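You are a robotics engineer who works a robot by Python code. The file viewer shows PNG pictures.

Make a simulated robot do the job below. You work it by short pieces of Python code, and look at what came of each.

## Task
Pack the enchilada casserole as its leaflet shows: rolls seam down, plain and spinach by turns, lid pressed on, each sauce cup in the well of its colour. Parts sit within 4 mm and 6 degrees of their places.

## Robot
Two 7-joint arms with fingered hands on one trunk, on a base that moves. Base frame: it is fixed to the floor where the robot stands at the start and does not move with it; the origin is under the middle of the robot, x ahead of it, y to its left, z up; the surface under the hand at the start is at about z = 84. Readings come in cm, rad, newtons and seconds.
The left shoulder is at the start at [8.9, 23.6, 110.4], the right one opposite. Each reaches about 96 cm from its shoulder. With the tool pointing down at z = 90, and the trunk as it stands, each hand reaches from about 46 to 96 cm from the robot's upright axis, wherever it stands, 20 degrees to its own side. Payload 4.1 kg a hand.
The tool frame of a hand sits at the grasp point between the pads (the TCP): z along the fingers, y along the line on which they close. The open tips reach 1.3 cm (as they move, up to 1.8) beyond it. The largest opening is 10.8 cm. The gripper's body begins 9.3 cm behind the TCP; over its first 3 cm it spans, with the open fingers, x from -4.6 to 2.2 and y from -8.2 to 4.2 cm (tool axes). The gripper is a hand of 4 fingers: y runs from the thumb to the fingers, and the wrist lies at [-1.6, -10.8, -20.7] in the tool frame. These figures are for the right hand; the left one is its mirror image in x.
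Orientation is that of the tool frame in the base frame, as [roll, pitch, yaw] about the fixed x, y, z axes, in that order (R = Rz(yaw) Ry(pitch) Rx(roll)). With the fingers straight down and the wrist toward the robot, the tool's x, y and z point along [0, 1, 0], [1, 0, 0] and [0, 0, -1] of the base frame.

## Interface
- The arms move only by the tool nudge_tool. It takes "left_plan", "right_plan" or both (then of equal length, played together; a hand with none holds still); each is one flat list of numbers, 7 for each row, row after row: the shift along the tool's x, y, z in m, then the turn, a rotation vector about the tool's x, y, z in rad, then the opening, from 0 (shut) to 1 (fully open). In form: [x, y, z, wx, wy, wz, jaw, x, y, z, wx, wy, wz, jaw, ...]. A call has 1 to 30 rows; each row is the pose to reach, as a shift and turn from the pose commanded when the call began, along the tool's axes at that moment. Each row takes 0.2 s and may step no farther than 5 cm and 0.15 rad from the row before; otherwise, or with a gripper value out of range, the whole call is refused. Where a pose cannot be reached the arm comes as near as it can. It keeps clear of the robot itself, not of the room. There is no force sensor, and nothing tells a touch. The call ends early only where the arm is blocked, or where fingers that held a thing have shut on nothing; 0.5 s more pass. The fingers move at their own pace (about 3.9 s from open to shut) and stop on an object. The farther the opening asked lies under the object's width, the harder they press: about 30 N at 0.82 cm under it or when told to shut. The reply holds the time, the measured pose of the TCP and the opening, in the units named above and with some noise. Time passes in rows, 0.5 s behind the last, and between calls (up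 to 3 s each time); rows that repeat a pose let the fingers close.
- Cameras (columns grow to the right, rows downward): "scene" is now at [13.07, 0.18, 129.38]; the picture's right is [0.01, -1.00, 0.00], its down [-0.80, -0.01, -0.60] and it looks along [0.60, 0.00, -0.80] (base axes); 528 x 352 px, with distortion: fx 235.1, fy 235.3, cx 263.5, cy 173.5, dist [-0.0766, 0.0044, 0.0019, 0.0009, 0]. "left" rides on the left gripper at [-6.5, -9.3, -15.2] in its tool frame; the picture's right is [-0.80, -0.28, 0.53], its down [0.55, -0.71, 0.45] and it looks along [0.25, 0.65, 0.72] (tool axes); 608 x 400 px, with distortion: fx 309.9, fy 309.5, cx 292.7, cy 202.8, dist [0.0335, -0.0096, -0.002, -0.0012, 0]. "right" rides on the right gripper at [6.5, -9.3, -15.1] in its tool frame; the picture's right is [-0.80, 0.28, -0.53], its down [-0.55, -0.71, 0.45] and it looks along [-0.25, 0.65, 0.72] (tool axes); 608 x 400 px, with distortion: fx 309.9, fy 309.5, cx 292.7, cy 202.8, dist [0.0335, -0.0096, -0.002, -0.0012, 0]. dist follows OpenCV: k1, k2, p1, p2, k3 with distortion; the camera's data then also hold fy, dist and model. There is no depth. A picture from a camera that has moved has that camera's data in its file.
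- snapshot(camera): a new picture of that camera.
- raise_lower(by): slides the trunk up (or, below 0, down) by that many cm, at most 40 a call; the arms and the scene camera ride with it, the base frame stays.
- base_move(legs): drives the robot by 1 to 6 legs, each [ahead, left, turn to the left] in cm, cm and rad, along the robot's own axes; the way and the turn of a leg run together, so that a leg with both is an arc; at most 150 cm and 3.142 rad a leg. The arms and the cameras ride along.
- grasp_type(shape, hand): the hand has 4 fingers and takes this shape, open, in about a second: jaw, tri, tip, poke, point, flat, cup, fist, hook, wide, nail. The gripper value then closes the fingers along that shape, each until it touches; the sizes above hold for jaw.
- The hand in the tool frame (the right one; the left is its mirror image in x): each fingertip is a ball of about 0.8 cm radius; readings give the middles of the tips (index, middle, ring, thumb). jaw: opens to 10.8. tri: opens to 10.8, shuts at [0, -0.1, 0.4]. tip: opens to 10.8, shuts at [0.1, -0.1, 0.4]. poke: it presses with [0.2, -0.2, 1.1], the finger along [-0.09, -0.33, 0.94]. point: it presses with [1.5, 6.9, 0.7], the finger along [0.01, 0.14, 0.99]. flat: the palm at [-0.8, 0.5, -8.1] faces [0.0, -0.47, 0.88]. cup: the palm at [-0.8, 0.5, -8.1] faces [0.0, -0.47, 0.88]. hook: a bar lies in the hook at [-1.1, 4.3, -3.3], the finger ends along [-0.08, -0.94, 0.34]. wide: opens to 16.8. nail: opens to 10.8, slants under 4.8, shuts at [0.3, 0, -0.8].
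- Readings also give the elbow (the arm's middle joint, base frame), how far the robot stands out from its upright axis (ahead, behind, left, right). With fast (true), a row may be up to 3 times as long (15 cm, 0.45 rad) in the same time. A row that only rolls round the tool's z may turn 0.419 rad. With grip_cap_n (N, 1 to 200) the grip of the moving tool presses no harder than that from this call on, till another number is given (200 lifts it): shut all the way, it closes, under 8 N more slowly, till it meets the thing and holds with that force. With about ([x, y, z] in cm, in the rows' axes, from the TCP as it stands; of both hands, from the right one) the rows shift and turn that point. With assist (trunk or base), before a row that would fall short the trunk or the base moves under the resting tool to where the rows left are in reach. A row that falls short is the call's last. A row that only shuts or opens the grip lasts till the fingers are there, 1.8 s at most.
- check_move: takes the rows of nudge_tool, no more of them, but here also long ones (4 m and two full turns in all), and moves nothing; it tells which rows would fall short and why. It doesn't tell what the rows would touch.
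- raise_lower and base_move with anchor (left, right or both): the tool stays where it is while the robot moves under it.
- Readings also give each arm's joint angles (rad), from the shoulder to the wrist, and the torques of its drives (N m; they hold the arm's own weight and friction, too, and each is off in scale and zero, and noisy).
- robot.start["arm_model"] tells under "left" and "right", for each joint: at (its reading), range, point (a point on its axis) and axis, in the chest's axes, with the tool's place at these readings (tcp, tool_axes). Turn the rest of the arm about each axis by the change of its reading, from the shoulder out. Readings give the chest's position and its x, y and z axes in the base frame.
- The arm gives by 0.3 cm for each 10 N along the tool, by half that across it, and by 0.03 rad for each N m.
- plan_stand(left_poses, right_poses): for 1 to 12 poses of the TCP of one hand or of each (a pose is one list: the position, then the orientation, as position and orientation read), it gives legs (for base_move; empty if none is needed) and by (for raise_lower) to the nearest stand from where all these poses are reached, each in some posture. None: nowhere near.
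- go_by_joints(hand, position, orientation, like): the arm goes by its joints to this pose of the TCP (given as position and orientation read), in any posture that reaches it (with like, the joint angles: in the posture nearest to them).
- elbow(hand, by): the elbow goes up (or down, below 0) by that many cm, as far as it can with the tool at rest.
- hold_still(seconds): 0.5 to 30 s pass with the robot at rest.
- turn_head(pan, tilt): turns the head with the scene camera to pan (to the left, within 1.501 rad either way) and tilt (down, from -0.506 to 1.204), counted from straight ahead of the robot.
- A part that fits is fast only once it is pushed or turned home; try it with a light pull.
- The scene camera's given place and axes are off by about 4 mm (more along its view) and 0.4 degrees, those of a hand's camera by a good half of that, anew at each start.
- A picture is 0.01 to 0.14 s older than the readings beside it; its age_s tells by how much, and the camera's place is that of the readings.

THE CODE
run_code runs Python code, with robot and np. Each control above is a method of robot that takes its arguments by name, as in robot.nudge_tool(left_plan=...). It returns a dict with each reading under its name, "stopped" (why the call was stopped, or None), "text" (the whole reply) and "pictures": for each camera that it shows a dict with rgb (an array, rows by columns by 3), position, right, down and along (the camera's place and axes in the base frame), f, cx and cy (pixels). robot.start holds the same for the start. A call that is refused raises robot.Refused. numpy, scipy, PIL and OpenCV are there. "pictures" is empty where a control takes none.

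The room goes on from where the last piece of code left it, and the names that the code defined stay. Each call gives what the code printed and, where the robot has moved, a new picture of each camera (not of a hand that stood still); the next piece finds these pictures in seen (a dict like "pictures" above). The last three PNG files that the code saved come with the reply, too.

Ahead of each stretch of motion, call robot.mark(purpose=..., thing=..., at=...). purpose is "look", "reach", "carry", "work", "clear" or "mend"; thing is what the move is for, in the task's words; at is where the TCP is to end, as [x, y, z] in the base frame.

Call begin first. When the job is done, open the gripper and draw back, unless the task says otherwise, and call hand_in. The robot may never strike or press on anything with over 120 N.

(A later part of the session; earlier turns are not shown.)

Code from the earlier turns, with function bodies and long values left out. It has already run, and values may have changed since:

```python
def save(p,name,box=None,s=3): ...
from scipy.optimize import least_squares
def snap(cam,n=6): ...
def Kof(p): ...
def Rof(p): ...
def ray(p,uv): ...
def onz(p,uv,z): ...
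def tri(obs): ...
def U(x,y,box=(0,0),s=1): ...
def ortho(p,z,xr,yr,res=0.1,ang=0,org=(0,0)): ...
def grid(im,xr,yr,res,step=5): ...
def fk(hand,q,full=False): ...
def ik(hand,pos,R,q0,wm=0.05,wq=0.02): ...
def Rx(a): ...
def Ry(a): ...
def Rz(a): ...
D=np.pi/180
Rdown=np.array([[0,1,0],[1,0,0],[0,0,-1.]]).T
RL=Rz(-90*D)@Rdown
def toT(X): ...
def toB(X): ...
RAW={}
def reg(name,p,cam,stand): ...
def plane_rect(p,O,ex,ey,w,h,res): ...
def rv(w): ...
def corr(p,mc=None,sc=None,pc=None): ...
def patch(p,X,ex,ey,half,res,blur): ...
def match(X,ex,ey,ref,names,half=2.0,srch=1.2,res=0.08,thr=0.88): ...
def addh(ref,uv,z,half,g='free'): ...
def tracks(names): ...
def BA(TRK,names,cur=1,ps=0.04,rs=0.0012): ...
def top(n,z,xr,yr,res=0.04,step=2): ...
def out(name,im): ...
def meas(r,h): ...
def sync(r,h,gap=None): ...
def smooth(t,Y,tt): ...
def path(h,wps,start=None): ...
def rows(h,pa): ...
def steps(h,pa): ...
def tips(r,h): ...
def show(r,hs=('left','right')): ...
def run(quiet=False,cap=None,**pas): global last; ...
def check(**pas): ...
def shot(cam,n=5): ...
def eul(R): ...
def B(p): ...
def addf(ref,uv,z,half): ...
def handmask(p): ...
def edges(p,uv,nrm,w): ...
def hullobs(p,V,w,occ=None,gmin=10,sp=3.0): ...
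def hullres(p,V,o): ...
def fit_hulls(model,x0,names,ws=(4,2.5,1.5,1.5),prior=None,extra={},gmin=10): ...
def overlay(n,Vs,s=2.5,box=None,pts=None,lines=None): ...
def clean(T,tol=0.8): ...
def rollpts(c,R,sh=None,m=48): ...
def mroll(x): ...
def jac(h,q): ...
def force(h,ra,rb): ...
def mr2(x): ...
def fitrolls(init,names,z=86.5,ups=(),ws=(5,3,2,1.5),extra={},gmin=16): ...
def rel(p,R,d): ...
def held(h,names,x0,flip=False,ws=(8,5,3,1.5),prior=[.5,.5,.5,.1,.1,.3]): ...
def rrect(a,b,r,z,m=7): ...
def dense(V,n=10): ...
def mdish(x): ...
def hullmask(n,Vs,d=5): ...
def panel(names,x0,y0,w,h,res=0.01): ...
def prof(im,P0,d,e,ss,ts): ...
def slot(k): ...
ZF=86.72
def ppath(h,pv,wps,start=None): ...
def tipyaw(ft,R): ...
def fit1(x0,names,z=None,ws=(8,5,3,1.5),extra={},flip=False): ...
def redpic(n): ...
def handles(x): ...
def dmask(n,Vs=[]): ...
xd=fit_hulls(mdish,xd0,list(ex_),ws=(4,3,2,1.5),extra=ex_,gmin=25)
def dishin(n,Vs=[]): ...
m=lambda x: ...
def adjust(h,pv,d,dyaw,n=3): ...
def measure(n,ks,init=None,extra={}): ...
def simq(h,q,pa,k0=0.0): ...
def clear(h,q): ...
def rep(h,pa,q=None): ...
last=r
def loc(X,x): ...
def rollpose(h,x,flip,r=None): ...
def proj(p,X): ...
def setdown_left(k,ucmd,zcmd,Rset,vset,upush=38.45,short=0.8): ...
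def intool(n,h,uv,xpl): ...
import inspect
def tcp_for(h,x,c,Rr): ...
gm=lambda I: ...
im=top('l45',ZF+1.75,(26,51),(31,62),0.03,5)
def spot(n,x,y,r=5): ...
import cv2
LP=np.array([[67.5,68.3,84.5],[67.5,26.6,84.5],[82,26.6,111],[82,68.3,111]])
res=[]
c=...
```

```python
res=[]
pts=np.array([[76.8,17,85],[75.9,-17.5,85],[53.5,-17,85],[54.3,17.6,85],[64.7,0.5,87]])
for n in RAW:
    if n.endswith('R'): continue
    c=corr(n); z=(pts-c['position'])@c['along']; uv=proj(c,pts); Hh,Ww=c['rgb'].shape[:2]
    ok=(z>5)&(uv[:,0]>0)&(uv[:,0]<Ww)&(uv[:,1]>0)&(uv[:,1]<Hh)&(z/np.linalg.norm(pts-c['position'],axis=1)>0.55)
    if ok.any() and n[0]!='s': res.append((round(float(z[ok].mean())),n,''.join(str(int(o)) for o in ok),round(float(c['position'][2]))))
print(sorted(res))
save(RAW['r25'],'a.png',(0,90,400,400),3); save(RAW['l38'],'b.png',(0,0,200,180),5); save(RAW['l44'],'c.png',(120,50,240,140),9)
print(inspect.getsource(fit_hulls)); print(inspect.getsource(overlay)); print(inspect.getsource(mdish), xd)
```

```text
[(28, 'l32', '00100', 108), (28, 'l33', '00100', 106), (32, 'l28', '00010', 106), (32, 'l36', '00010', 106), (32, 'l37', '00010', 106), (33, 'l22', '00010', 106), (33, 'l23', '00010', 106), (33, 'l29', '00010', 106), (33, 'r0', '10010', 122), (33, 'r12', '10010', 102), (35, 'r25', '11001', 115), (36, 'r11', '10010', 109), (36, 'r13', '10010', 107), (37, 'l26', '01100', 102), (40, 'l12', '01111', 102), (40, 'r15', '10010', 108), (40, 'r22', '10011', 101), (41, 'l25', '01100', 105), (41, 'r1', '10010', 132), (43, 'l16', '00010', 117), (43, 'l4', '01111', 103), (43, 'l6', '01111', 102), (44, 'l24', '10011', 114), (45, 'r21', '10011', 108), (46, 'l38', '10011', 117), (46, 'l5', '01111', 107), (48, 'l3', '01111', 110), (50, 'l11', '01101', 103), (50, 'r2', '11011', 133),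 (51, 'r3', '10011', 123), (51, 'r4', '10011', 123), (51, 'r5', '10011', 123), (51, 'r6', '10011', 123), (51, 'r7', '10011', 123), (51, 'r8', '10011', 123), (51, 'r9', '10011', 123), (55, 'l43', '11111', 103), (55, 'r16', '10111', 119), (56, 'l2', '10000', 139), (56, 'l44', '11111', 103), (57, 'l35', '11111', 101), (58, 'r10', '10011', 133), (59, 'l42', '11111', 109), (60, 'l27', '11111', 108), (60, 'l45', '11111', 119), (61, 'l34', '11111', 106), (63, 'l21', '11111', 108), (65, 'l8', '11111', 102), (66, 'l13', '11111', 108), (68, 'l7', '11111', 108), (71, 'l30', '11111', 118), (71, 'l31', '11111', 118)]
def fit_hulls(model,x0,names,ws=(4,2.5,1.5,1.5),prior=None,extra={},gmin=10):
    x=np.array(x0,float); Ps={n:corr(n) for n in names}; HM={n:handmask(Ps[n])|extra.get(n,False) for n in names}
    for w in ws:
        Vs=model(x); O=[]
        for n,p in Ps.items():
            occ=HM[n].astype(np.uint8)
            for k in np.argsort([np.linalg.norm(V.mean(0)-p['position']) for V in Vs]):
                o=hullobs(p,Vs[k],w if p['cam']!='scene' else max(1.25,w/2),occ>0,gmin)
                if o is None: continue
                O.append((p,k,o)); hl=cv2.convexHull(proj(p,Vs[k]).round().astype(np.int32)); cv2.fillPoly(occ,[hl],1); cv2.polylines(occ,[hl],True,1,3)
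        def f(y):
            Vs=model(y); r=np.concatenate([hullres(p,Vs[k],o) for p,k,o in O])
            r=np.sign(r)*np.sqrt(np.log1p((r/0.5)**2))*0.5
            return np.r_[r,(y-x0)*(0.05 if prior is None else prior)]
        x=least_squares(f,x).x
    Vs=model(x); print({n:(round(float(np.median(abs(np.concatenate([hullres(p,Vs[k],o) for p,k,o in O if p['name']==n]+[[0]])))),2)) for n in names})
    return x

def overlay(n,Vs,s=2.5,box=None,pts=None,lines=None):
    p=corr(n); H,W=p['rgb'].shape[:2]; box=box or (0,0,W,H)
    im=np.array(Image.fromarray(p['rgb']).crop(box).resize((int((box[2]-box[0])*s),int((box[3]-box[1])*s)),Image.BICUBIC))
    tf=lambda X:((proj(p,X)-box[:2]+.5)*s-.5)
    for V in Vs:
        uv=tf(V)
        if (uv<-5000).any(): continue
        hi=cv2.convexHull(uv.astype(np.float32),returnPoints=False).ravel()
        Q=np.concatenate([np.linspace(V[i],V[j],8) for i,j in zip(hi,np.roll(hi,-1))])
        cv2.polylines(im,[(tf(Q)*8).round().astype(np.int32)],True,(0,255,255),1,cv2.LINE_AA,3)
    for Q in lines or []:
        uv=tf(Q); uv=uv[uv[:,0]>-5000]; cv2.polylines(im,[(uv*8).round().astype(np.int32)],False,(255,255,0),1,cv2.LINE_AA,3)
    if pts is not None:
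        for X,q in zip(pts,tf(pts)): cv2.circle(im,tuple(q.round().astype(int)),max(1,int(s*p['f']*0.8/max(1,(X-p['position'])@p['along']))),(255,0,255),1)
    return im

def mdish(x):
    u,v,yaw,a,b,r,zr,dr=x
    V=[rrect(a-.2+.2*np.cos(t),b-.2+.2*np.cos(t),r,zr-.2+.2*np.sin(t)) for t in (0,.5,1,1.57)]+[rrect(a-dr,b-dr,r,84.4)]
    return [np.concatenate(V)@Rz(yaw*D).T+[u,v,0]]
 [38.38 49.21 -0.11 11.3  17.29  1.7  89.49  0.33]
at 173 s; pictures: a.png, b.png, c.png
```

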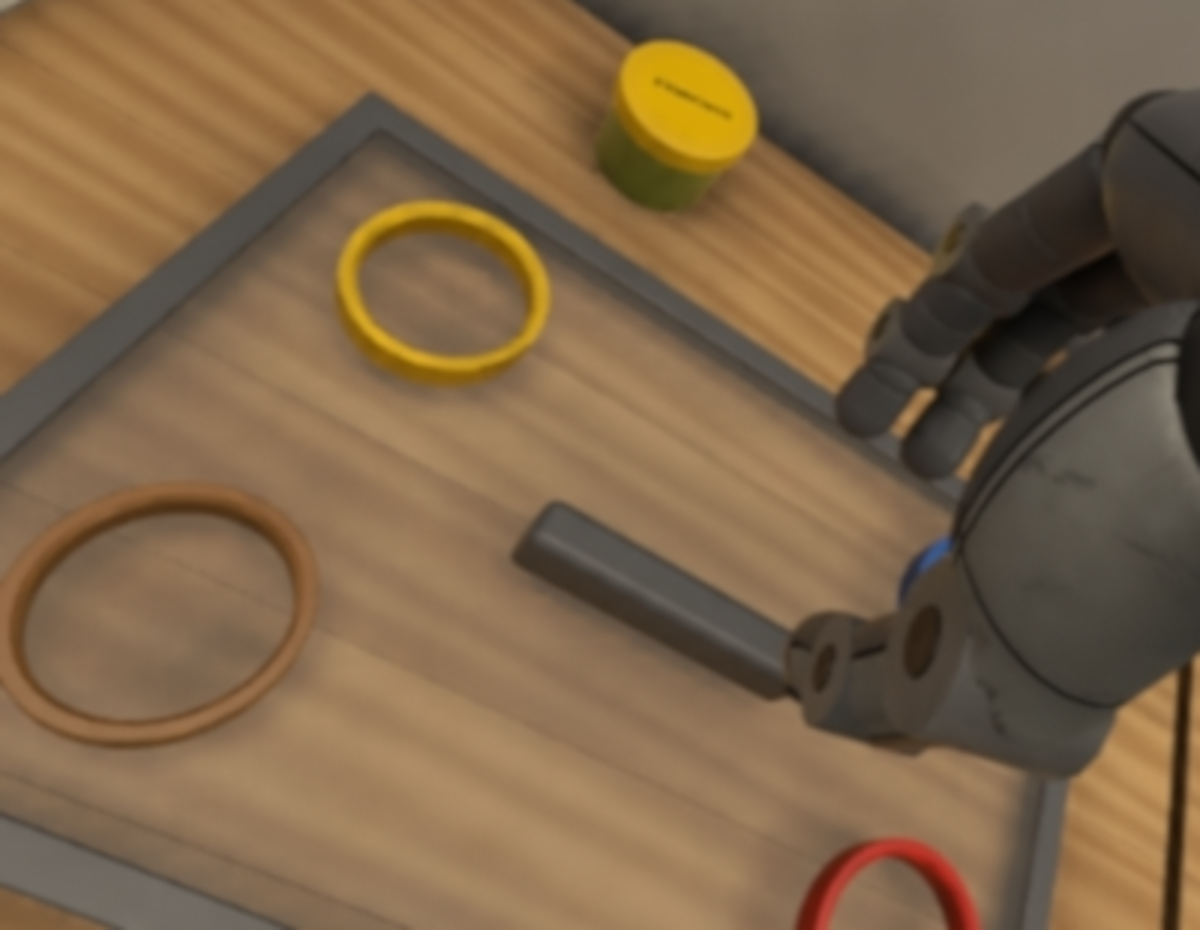

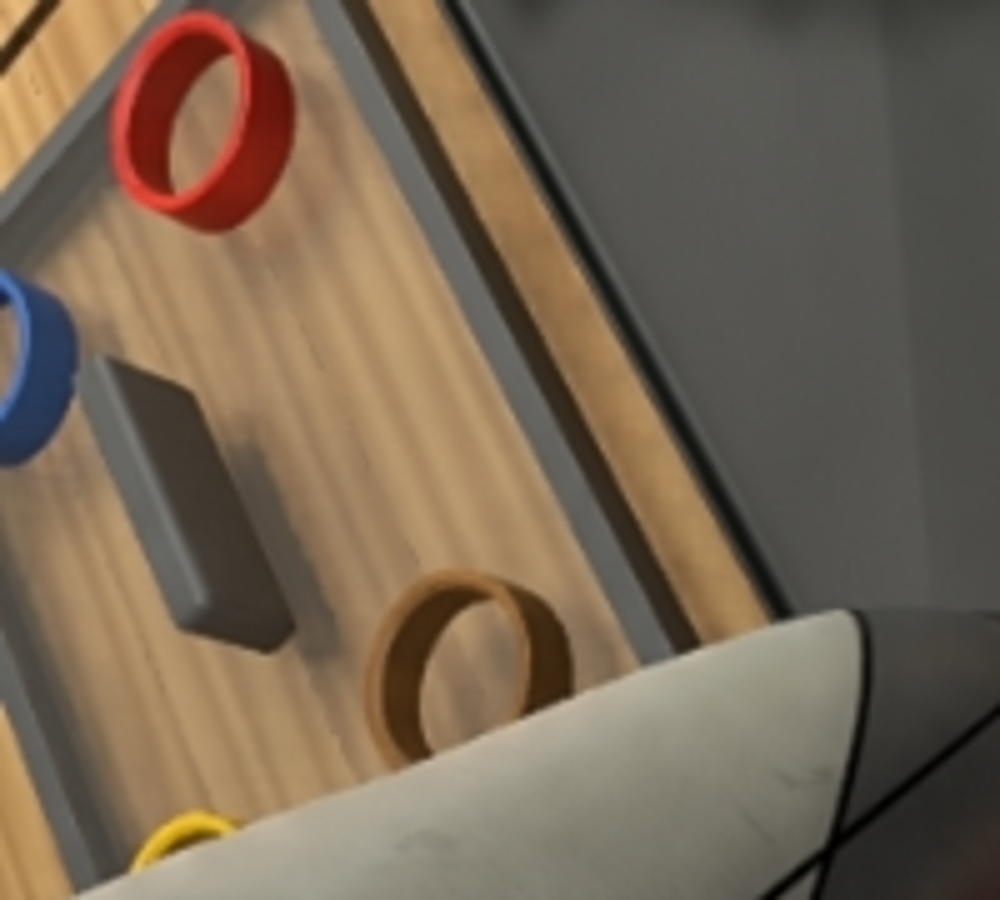

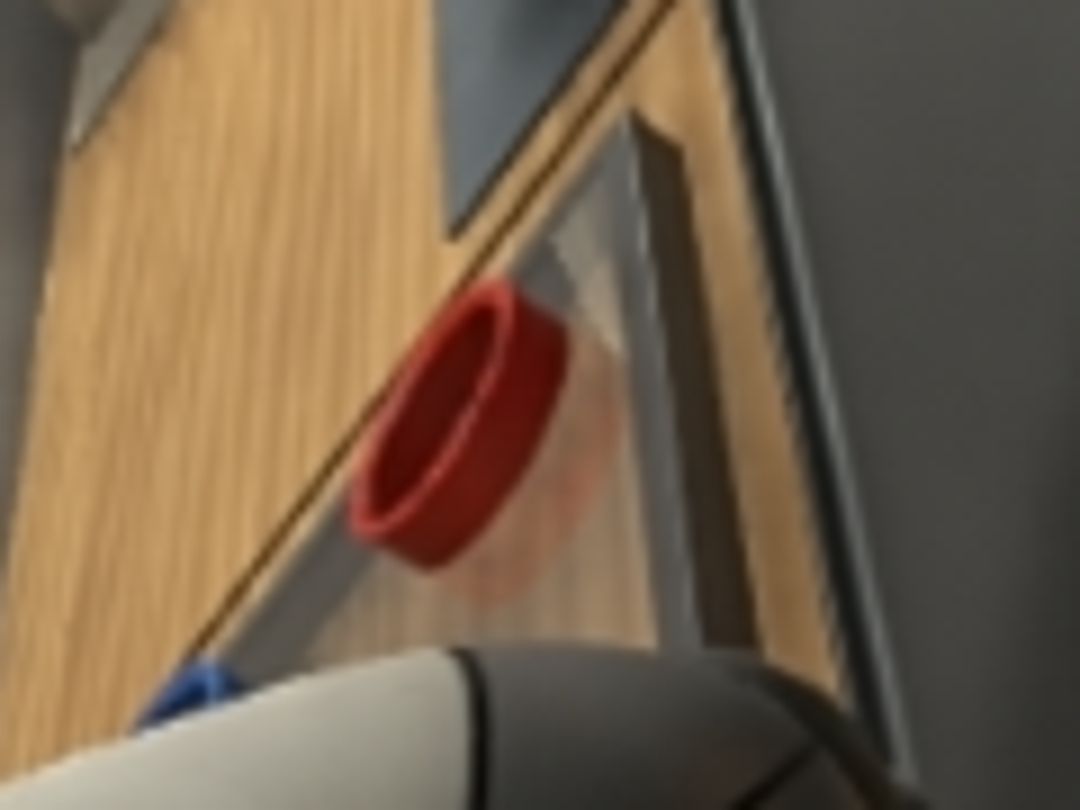

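```python
def fit2(model,x0,names,ws=(4,2.5,1.5,1.5),prior=None,extra={},gmin=10,lastk=(0,),skip=()):
    x0=np.array(x0,float); x=x0.copy(); Ps={n:corr(n) for n in names}; HM={n:handmask(Ps[n])|extra.get(n,False) for n in names}
    for w in ws:
        Vs=model(x); O=[]
        for n,p in Ps.items():
            occ=HM[n].astype(np.uint8)
            for k in np.argsort([np.linalg.norm(V.mean(0)-p['position'])+1000*(i in lastk) for i,V in enumerate(Vs)]):
                if (n,k) in skip: continue
                o=hullobs(p,Vs[k],w if p['cam']!='scene' else max(1.25,w/2),occ>0,gmin)
                if o is None: continue
                O.append((p,k,o)); hl=cv2.convexHull(proj(p,Vs[k]).round().astype(np.int32)); cv2.fillPoly(occ,[hl],1); cv2.polylines(occ,[hl],True,1,3)
        def f(y):
            Vs=model(y); r=np.concatenate([hullres(p,Vs[k],o) for p,k,o in O])
            r=np.sign(r)*np.sqrt(np.log1p((r/0.5)**2))*0.5
            return np.r_[r,(y-x0)*(0.05 if prior is None else np.array(prior))]
        x=least_squares(f,x,max_nfev=25).x
    Vs=model(x); print({n:(round(float(np.median(abs(np.concatenate([hullres(p,Vs[k],o) for p,k,o in O if p['name']==n]+[[0]])))),2),''.join(str(k) for p,k,o in O if p['name']==n)) for n in names})
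    return x
TT=np.linspace(0,2*np.pi,40,endpoint=False)
def circ(c,r,z): return np.c_[c[0]+r*np.cos(TT),c[1]+r*np.sin(TT),np.full(len(TT),z)]
def boxp(a,b,z0,z1): return np.array([[i*a,j*b,z] for i in(-1,1) for j in(-1,1) for z in(z0,z1)])
def lidparts(s):
    a,b,hs,ha,hb,hh,hr=s[:7]   # origin: centre of top face
    P=[boxp(a,b,-hs,0),np.r_[rrect(ha,hb,.3,0),rrect(ha,hb,.3,hh-.3),rrect(ha-.09,hb-.09,.25,hh-.09),rrect(ha-.3,hb-.3,.1,hh)]]
    for k in range(4):
        u,v,r=s[7+3*k:10+3*k]; P.append(np.r_[circ((u,v),r,0),circ((u,v),r,hr)])
    return P
def mlid(x): return [V@Rz(x[3]*D).T+x[:3] for V in lidparts(x[4:])]
x0=np.r_[64.8,0.3,85.5,-1.5, 11.6,17.6,1.3,.7,4.5,3,1.5, 5.5,11.3,2.7, 5.5,-11.3,2.9, -5.5,11.3,3.0, -5.5,-11.3,2.7]
out('a.png',overlay('r25',mlid(x0),2)); out('b.png',overlay('l38',mlid(x0),5,(0,0,200,180))); out('c.png',overlay('sc17',mlid(x0),8,(265,95,385,185)))
```

```text
at 173 s; pictures: a.png, b.png, c.png
```

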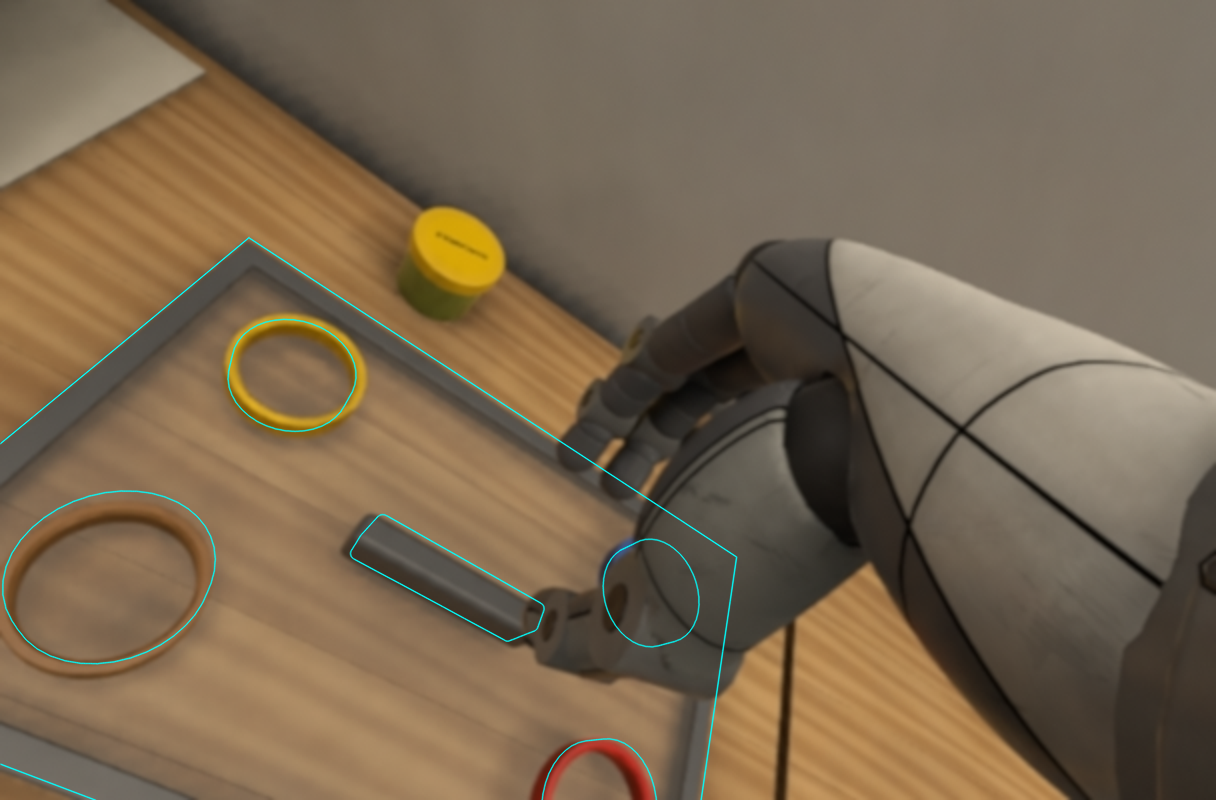

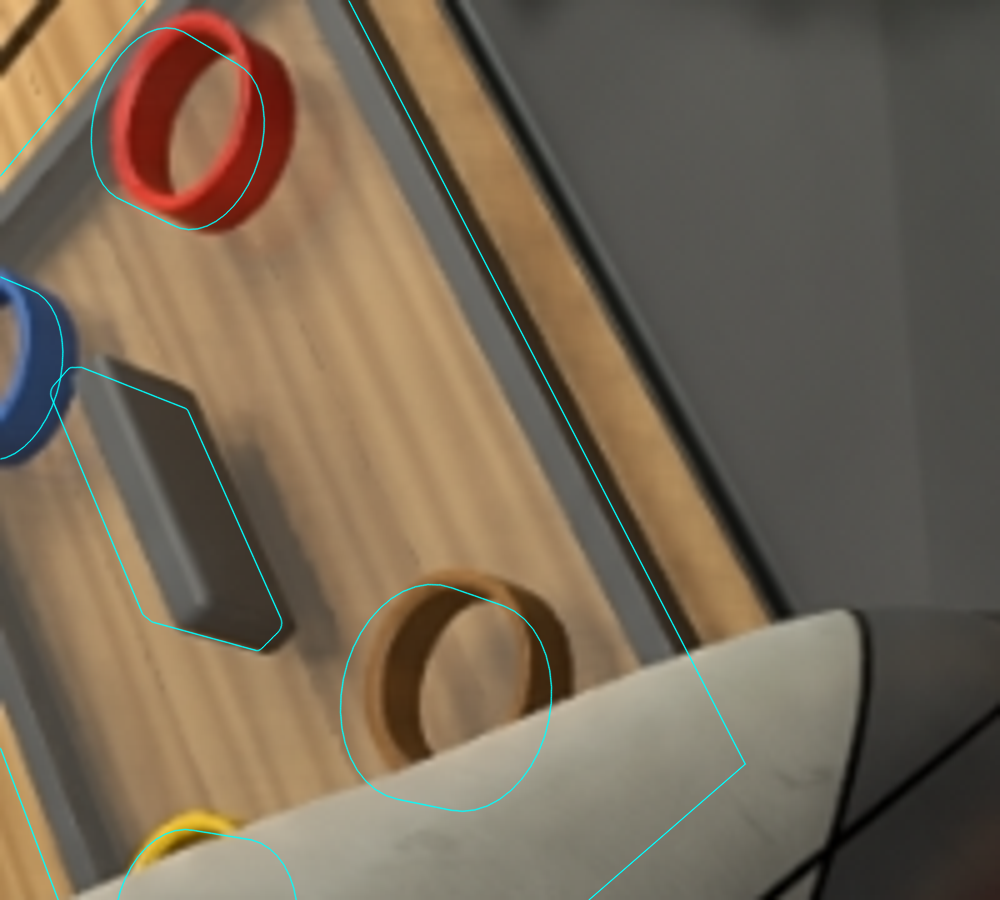

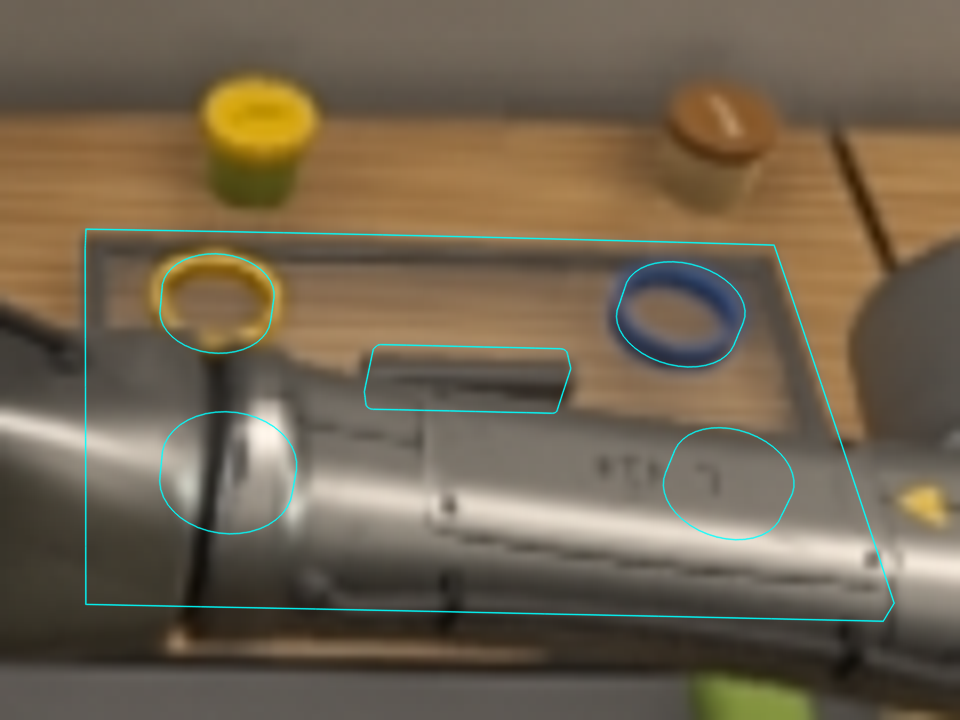

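```python
def sfull(s):
    a,b,hs,ha,hb,hh,hr,ru,rv,rr=s
    return np.r_[a,b,hs,ha,hb,hh,hr, ru,rv,rr, ru,-rv,rr, -ru,rv,rr, -ru,-rv,rr]
def mlid2(x): return [V@Rz(x[3]*D).T+x[:3] for V in lidparts(sfull(x[4:]))]
x0=np.r_[64.6,0.3,85.3,-1.5, 11.5,17.5,1.2,.7,5,2.6,1.5, 5.8,11.3,3.0]
names=['r25','l38','l45','l44','l24','r12','r13','r11','l12','l4','r0','r2']
xL=fit2(mlid2,x0,names,ws=(3,2.5,2,1.5),gmin=14); print(xL)
out('a.png',overlay('r25',mlid2(xL),2)); out('b.png',overlay('l38',mlid2(xL),5,(0,0,200,180)))
out('c.png',np.concatenate([np.concatenate([overlay(n,mlid2(xL),1.25) for n in ns],1) for ns in (['l24','r12'],['l12','r2'])]))
```

```text
{'r25': (0.26, '412530'), 'l38': (0.43, '421530'), 'l45': (0.29, '421530'), 'l44': (0.67, '421530'), 'l24': (0.45, '421530'), 'r12': (0.48, '451230'), 'r13': (0.55, '451230'), 'r11': (0.25, '451230'), 'l12': (0.56, '421530'), 'l4': (1.3, '421530'), 'r0': (0.17, '412530'), 'r2': (0.29, '412530')}
[64.73  0.26 85.12 -1.64 11.57 17.77  1.5   0.67  4.94  2.73  1.46  6.   11.36  2.96]
at 173 s; pictures: a.png, b.png, c.png
```

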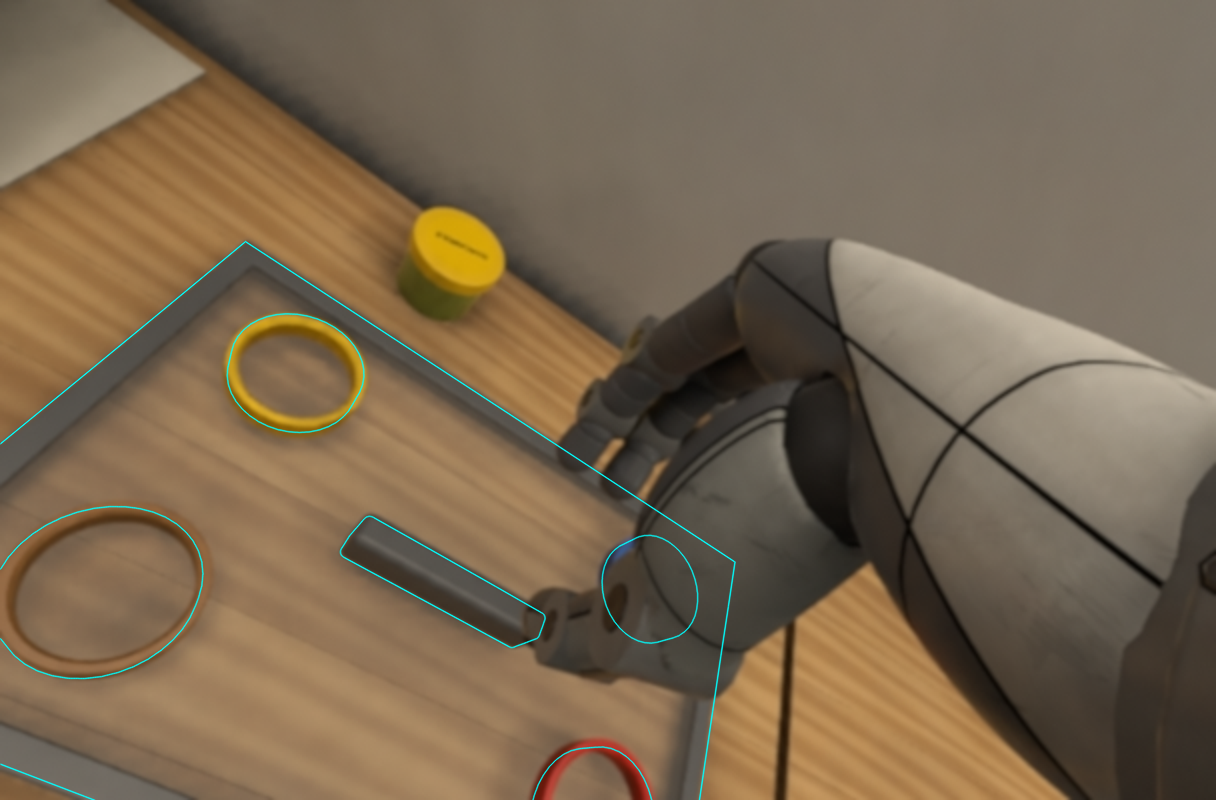

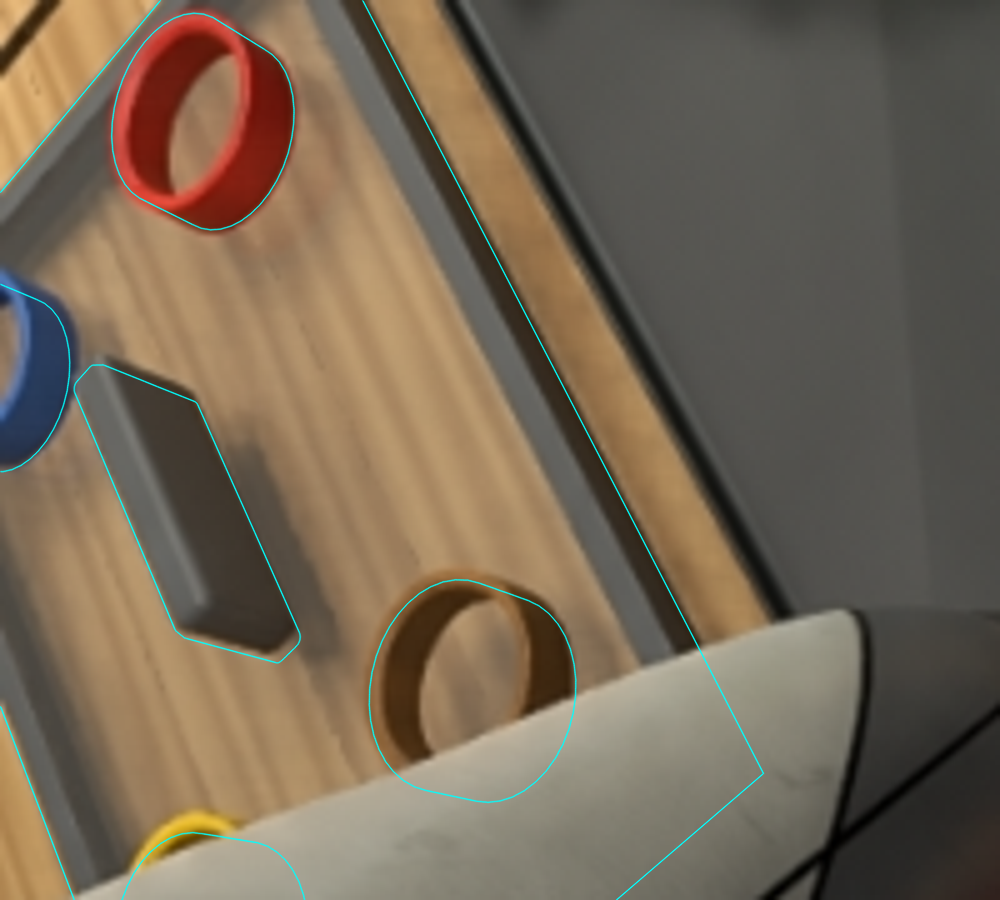

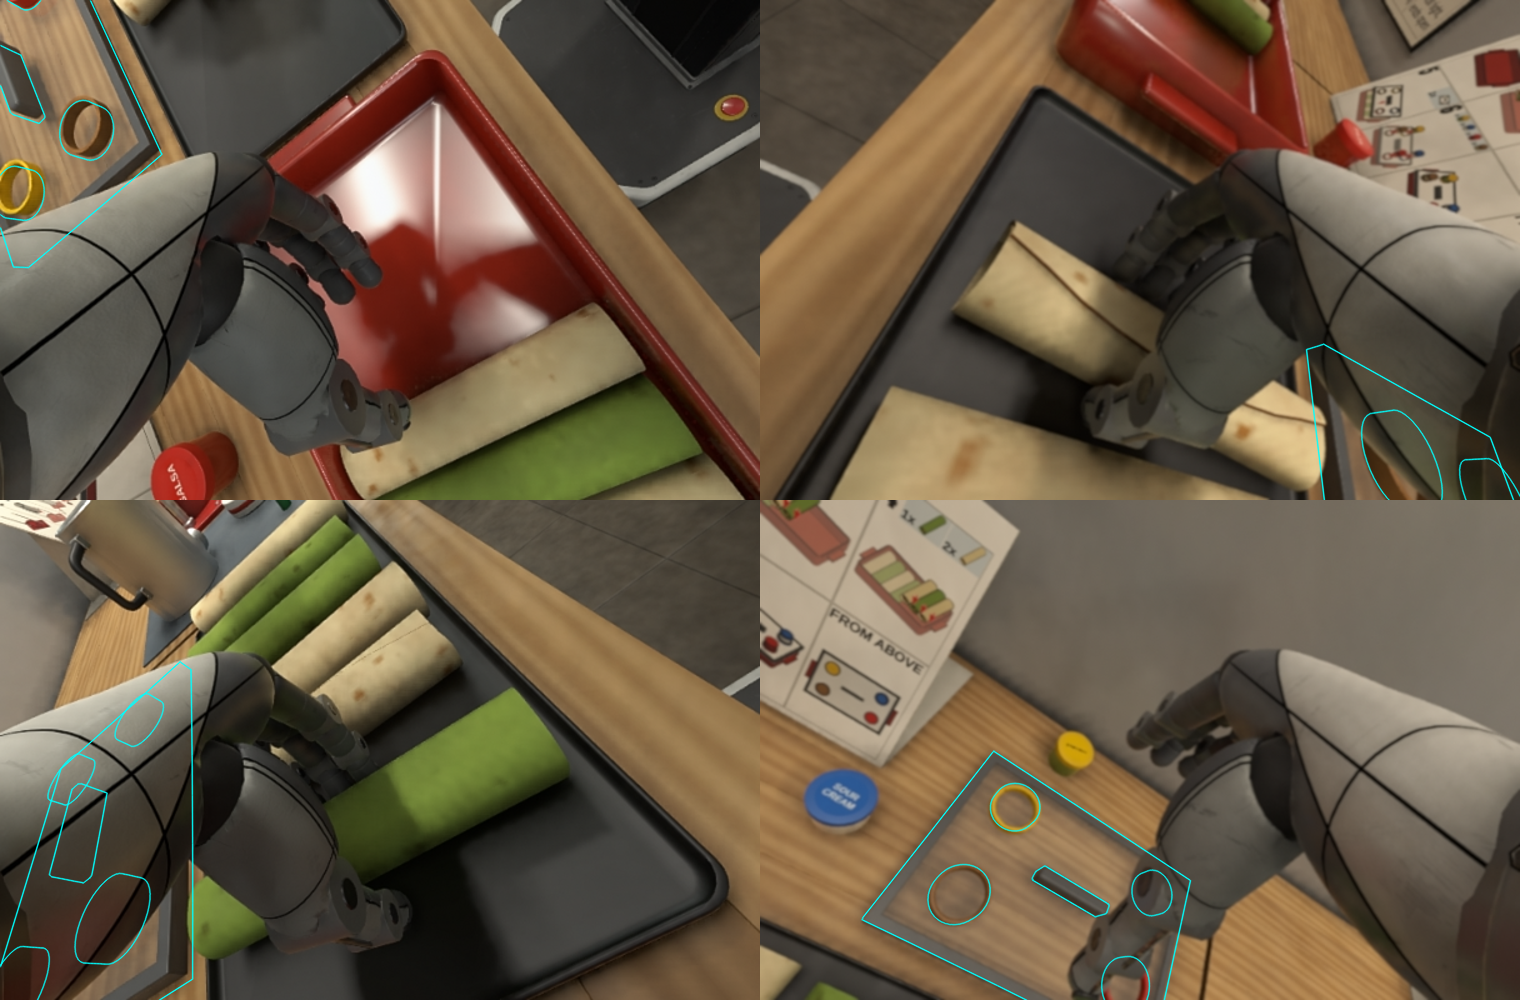

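```python
print(meas(RAW['l30']['state'],'left'))
def virt(n,h,p,R):
    c=dict(corr(n)); p0,R0=meas(RAW[n]['state'],h); M=R@R0.T
    c['position']=p+M@(c['position']-p0)
    for k in ('right','down','along'): c[k]=M@c[k]
    return c
hm=handmask(corr('l45'))
edgesL={'near':np.linspace([26.8,31.5,89.5],[26.8,66.8,89.5],20),'far':np.linspace([50,31.5,89.5],[50,66.8,89.5],20),'left':np.linspace([26.8,66.8,89.5],[50,66.8,89.5],12),'right':np.linspace([26.8,31.5,89.5],[50,31.5,89.5],12)}
def vis(c,Q):
    uv=proj(c,Q).round().astype(int); ok=(uv[:,0]>5)&(uv[:,0]<603)&(uv[:,1]>5)&(uv[:,1]<395)
    return ''.join('#' if o and not hm[q[1],q[0]] else '.' for o,q in zip(ok,uv))
for p,R,nm in [([52,72,104],RL,'RL'),([56,64,106],RL,'RL'),([56,62,106],Rx(12*D)@RL,'Rx12'),([56,64,108],Rx(12*D)@RL,'Rx12'),([56,64,108],Rz(-15*D)@Rx(12*D)@RL,'z-15 Rx12'),([54,66,108],Ry(10*D)@Rx(12*D)@RL,'y10 Rx12'),([54,66,108],Rx(12*D)@RL,'Rx12')]:
    c=virt('l45','left',np.array(p,float),R); print(p,nm,{k:vis(c,Q) for k,Q in edgesL.items()}); rep('left',path('left',[(p,R,None,10)]))
```

```text
(array([ 39.  ,  60.4 , 101.72]), array([[ 1.  , -0.  , -0.  ],
       [-0.  , -0.99,  0.14],
       [-0.  , -0.14, -0.99]]))
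[52, 72, 104] RL {'near': '...################.', 'far': '####################', 'left': '.###########', 'right': '..##########'}
  left q [ 0.86  1.21 -0.61  1.21  2.   -1.63 -1.4 ] elbow [ 19.18  77.78 125.06] margin 0.38 err 0.000 clear 26.1
[56, 64, 106] RL {'near': '.###########........', 'far': '####################', 'left': '......######', 'right': '.###########'}
  left q [ 0.96  1.11 -0.64  1.27  1.95 -1.59 -1.24] elbow [ 22.9   75.07 124.92] margin 0.41 err 0.000 clear 21.9
[56, 62, 106] Rx12 {'near': '........#####.......', 'far': '####################', 'left': '.....#######', 'right': '.....#######'}
  left q [ 1.01  1.12 -0.75  1.44  1.8  -1.55 -1.08] elbow [ 23.56  74.69 125.95] margin 0.40 err 0.000 clear 22.4
[56, 64, 108] Rx12 {'near': '.......#######......', 'far': '####################', 'left': '....########', 'right': '....########'}
  left q [ 1.03  1.14 -0.74  1.4   1.82 -1.6  -1.11] elbow [ 23.37  75.   127.11] margin 0.40 err 0.000 clear 23.8
[56, 64, 108] z-15 Rx12 {'near': '.....##############.', 'far': '####################', 'left': '.###########', 'right': '..##########'}
  left q [ 1.08  1.1  -0.78  1.33  1.86 -1.7  -1.37] elbow [ 24.82  73.79 127.55] margin 0.30 err 0.000 clear 22.6
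[54, 66, 108] y10 Rx12 {'near': '####################', 'far': '####################', 'left': '############', 'right': '############'}
  left q [ 1.1   1.11 -0.8   1.24  1.9  -1.75 -1.13] elbow [ 24.82  73.83 127.98] margin 0.25 err 0.000 clear 22.1
[54, 66, 108] Rx12 {'near': '.......##########...', 'far': '####################', 'left': '...#########', 'right': '....########'}
  left q [ 0.99  1.2  -0.71  1.45  1.85 -1.59 -1.12] elbow [ 21.3   76.64 127.36] margin 0.40 err 0.000 clear 25.4
at 173 s; pictures: none, as the robot has not moved
```

```python
pl=path('left',[([52,68,105],Ry(10*D)@Rx(8*D)@RL,None,12)])
RG=Rz(-1.6*D)@Rdown
pr=path('right',[([64.7,0.4,91.5],RG,3.4,6),([64.7,0.4,87.2],None,3.0,6)])
rep('left',pl); rep('right',pr)
robot.mark(purpose='reach',thing='lid',at=B(pr[-1][0]))
run(left=pl,right=pr)
a=shot('right'); b=shot('left'); c=shot('scene')
SL=xL[4:].copy()
xx=fit2(lambda y:mlid2(np.r_[y,SL]),xL[:4],[a],gmin=14,prior=[.1,.1,.3,.1]); print(xx)
out('a.png',overlay(a,mlid2(np.r_[xx,SL]),2,pts=tips(last,'right'))); print(tips(last,'right'))
x,V=measure(b,[1,2,3,4,5,6,7]); out('b.png',overlay(b,V,2))
```

```text
left q [ 1.    1.15 -0.76  1.25  1.94 -1.72 -1.2 ] elbow [ 22.61  75.53 126.4 ] margin 0.29 err 0.000 clear 22.1
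  right q [ 0.71  0.6  -0.82  1.5   0.42 -1.16  0.92] elbow [ 24.27 -18.58 106.87] margin 0.59 err 0.000 clear 12.3
t 175.8 stopped None chest [ -9.39  22.28 129.83]
left p [ 51.7   67.9  104.88] err [-0.3  -0.1  -0.12] rot err [-0.28 -0.03 -0.12] gap 4.91 elbow [ 22.47  75.55 125.28]
   q [ 0.95  1.14 -0.69  1.28  1.9  -1.73 -1.19] tips [[-0.93, 3.21, 0.32], [0.88, 3.23, 0.43], [2.79, 3.36, 0.04], [0.21, -3.27, 0.31]]
right p [64.62  0.47 87.03] err [-0.08  0.07 -0.17] rot err [0.06 0.15 0.01] gap 3.01 elbow [ 23.98 -18.09 106.97]
   q [ 0.7   0.59 -0.81  1.48  0.41 -1.14  0.91] tips [[0.87, 2.22, 0.4], [-1.02, 2.28, 0.39], [-2.67, 2.43, 0.01], [-0.09, -2.38, 0.31]]
shot r26
shot l46
shot sc22
{'r26': (0.08, '412530')}
[64.8   0.17 85.07 -1.67]
[[66.86  1.28 86.63]
 [66.87 -0.61 86.63]
 [66.97 -2.27 87.01]
 [62.23  0.44 86.73]]
{'l46R': 0.09}
{'l46': 0.08}
dish [38.33 49.25 -0.18 -0.08]
slot 1 abs [38.46 63.37 -1.24] off [0.08 0.02] yaw -1.1
slot 2 abs [38.58 58.74 -1.19] off [0.23 0.09] yaw -1.0
slot 3 abs [38.32 54.   -0.57] off [-0.02  0.05] yaw -0.4
slot 4 abs [38.47 49.42 -0.58] off [0.14 0.17] yaw -0.4
slot 5 abs [38.36 44.7  -0.18] off [0.05 0.15] yaw 0.0
slot 6 abs [38.18 40.   -0.87] off [-0.12  0.15] yaw -0.7
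slot 7 abs [38.35 35.06 -0.5 ] off [ 0.07 -0.09] yaw -0.3
at 176 s; pictures: scene, right, left, a.png, b.png
```

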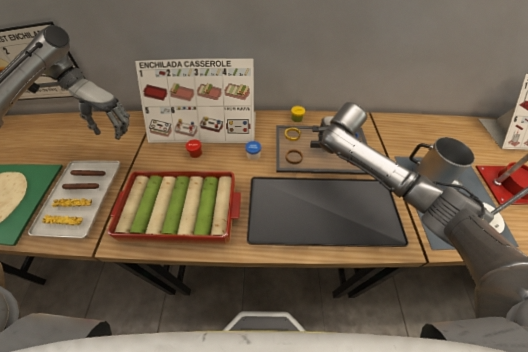

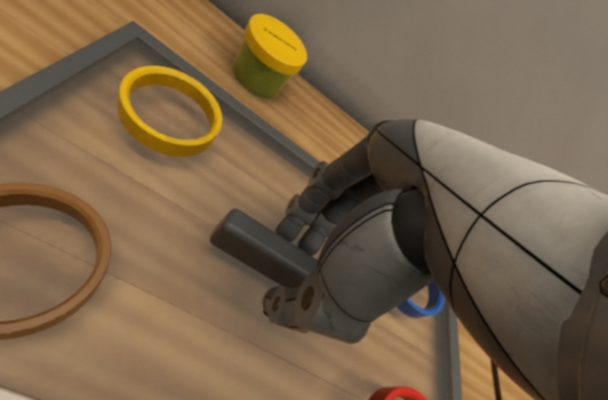

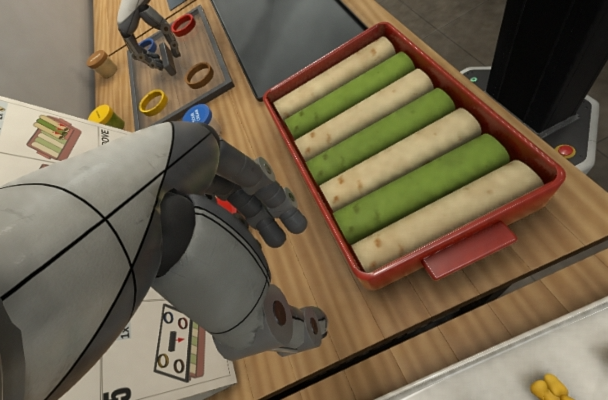

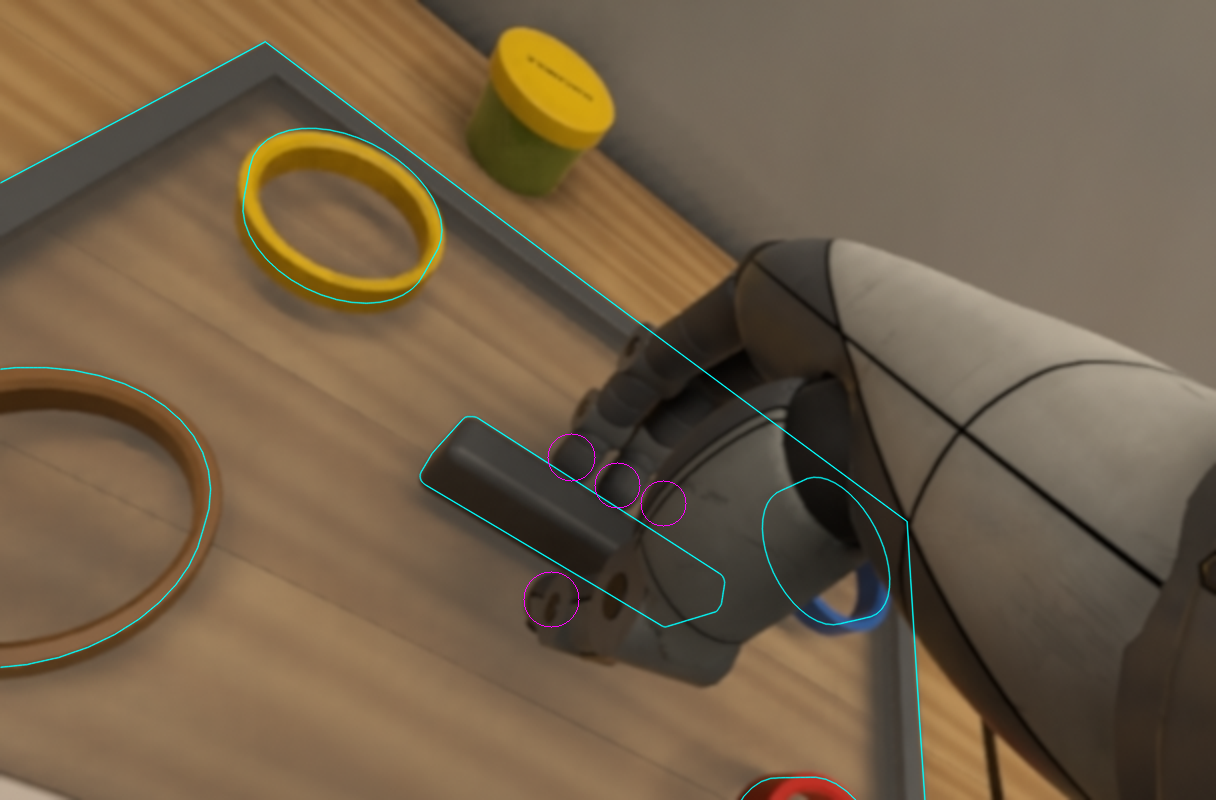

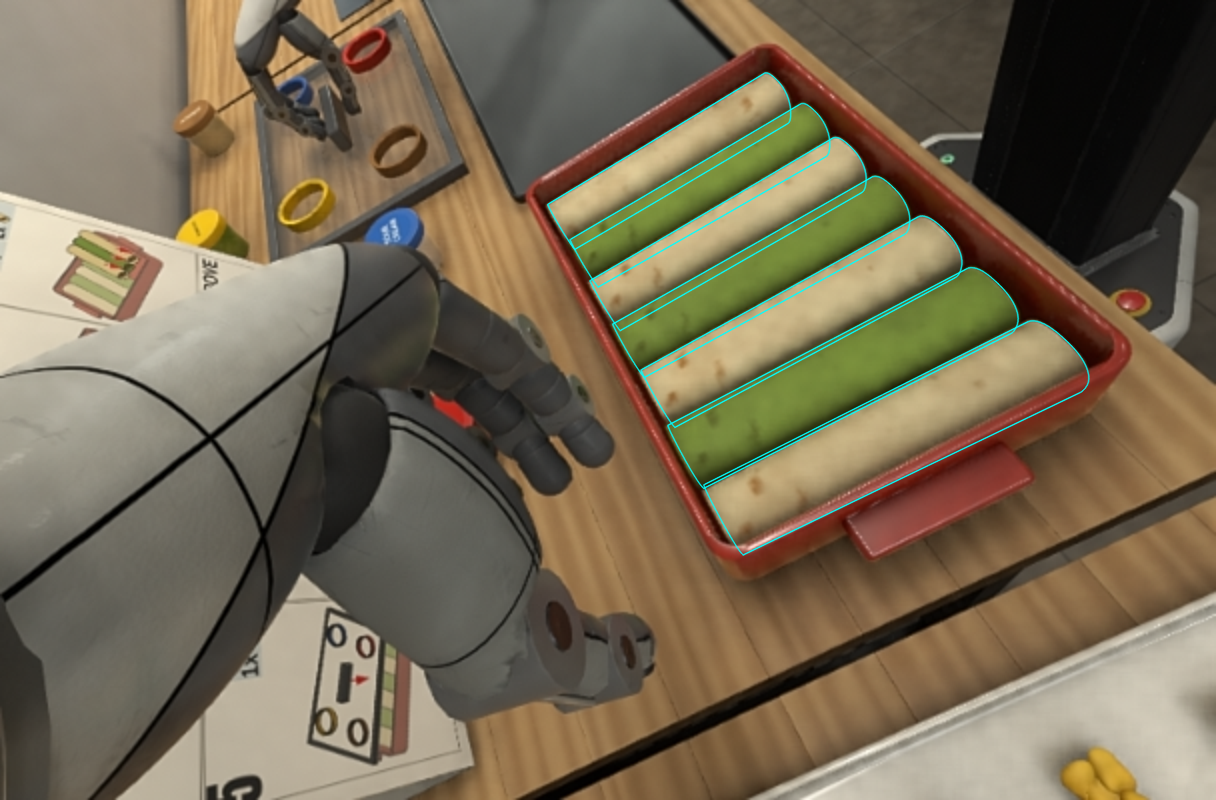

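```python
def fit3(model,x0,names,ws=(4,2.5,1.5,1.5),prior=None,extra={},gmin=10,lastk=(0,),wo=6,skip=()):
    n0=len(x0); x0=np.r_[x0,np.zeros(3*len(names))]; x=x0.copy(); Ps={n:corr(n) for n in names}; HM={n:handmask(Ps[n])|extra.get(n,False) for n in names}
    pr=np.r_[np.broadcast_to(0.05 if prior is None else prior,n0),np.full(3*len(names),wo)]
    off=lambda y,i:y[n0+3*i:n0+3*i+3]
    for w in ws:
        V0=model(x[:n0]); O=[]
        for i,(n,p) in enumerate(Ps.items()):
            occ=HM[n].astype(np.uint8); Vs=[V+off(x,i) for V in V0]
            for k in np.argsort([np.linalg.norm(V.mean(0)-p['position'])+1000*(j in lastk) for j,V in enumerate(Vs)]):
                if (n,k) in skip: continue
                o=hullobs(p,Vs[k],w if p['cam']!='scene' else max(1.25,w/2),occ>0,gmin)
                if o is None: continue
                if len(o[0]): O.append((p,k,o,i))
                hl=cv2.convexHull(proj(p,Vs[k]).round().astype(np.int32)); cv2.fillPoly(occ,[hl],1); cv2.polylines(occ,[hl],True,1,3)
        def f(y):
            Vs=model(y[:n0]); r=np.concatenate([hullres(p,Vs[k]+off(y,i),o) for p,k,o,i in O])
            r=np.sign(r)*np.sqrt(np.log1p((r/0.5)**2))*0.5
            return np.r_[r,(y-x0)*pr]
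        x=least_squares(f,x,max_nfev=15).x
    Vs=model(x[:n0]); print({n:(round(float(np.median(abs(np.concatenate([hullres(p,Vs[k]+off(x,i),o) for p,k,o,i in O if p['name']==n]+[[0]])))),2),off(x,j).round(2).tolist()) for j,n in enumerate(names)})
    return x[:n0],{n:off(x,j) for j,n in enumerate(names)}
x0=np.r_[64.75,0.25,85.15,-1.65, 11.6,17.7,1.3,.7,5,2.7,1.4, 5.85,11.36,3.1]
names=['r25','r26','l46','l38','l45','l44','l24','r0','r2']
xL,OF=fit3(mlid2,x0,names,ws=(3,2.5,2,1.5),gmin=12); print(xL)
sh=lambda n:[V+OF[n] for V in mlid2(xL)]
out('a.png',overlay('r26',sh('r26'),2)); out('b.png',overlay('l46',sh('l46'),7,(80,0,250,140))); out('c.png',overlay('l38',sh('l38'),5,(0,0,200,180)))
```

```text
{'r25': (0.16, [0.15, 0.04, 0.07]), 'r26': (0.13, [-0.0, -0.07, -0.05]), 'l46': (0.18, [-0.03, 0.05, 0.08]), 'l38': (0.13, [-0.08, -0.02, -0.08]), 'l45': (0.11, [0.08, 0.01, 0.01]), 'l44': (0.13, [-0.09, -0.04, 0.08]), 'l24': (0.17, [-0.23, -0.16, 0.0]), 'r0': (0.18, [0.03, 0.08, 0.06]), 'r2': (0.21, [0.17, 0.11, -0.18])}
[64.55  0.3  85.3  -1.77 11.58 17.61  1.38  0.68  4.92  2.85  1.42  5.78 11.19  3.05]
at 176 s; pictures: a.png, b.png, c.png
```

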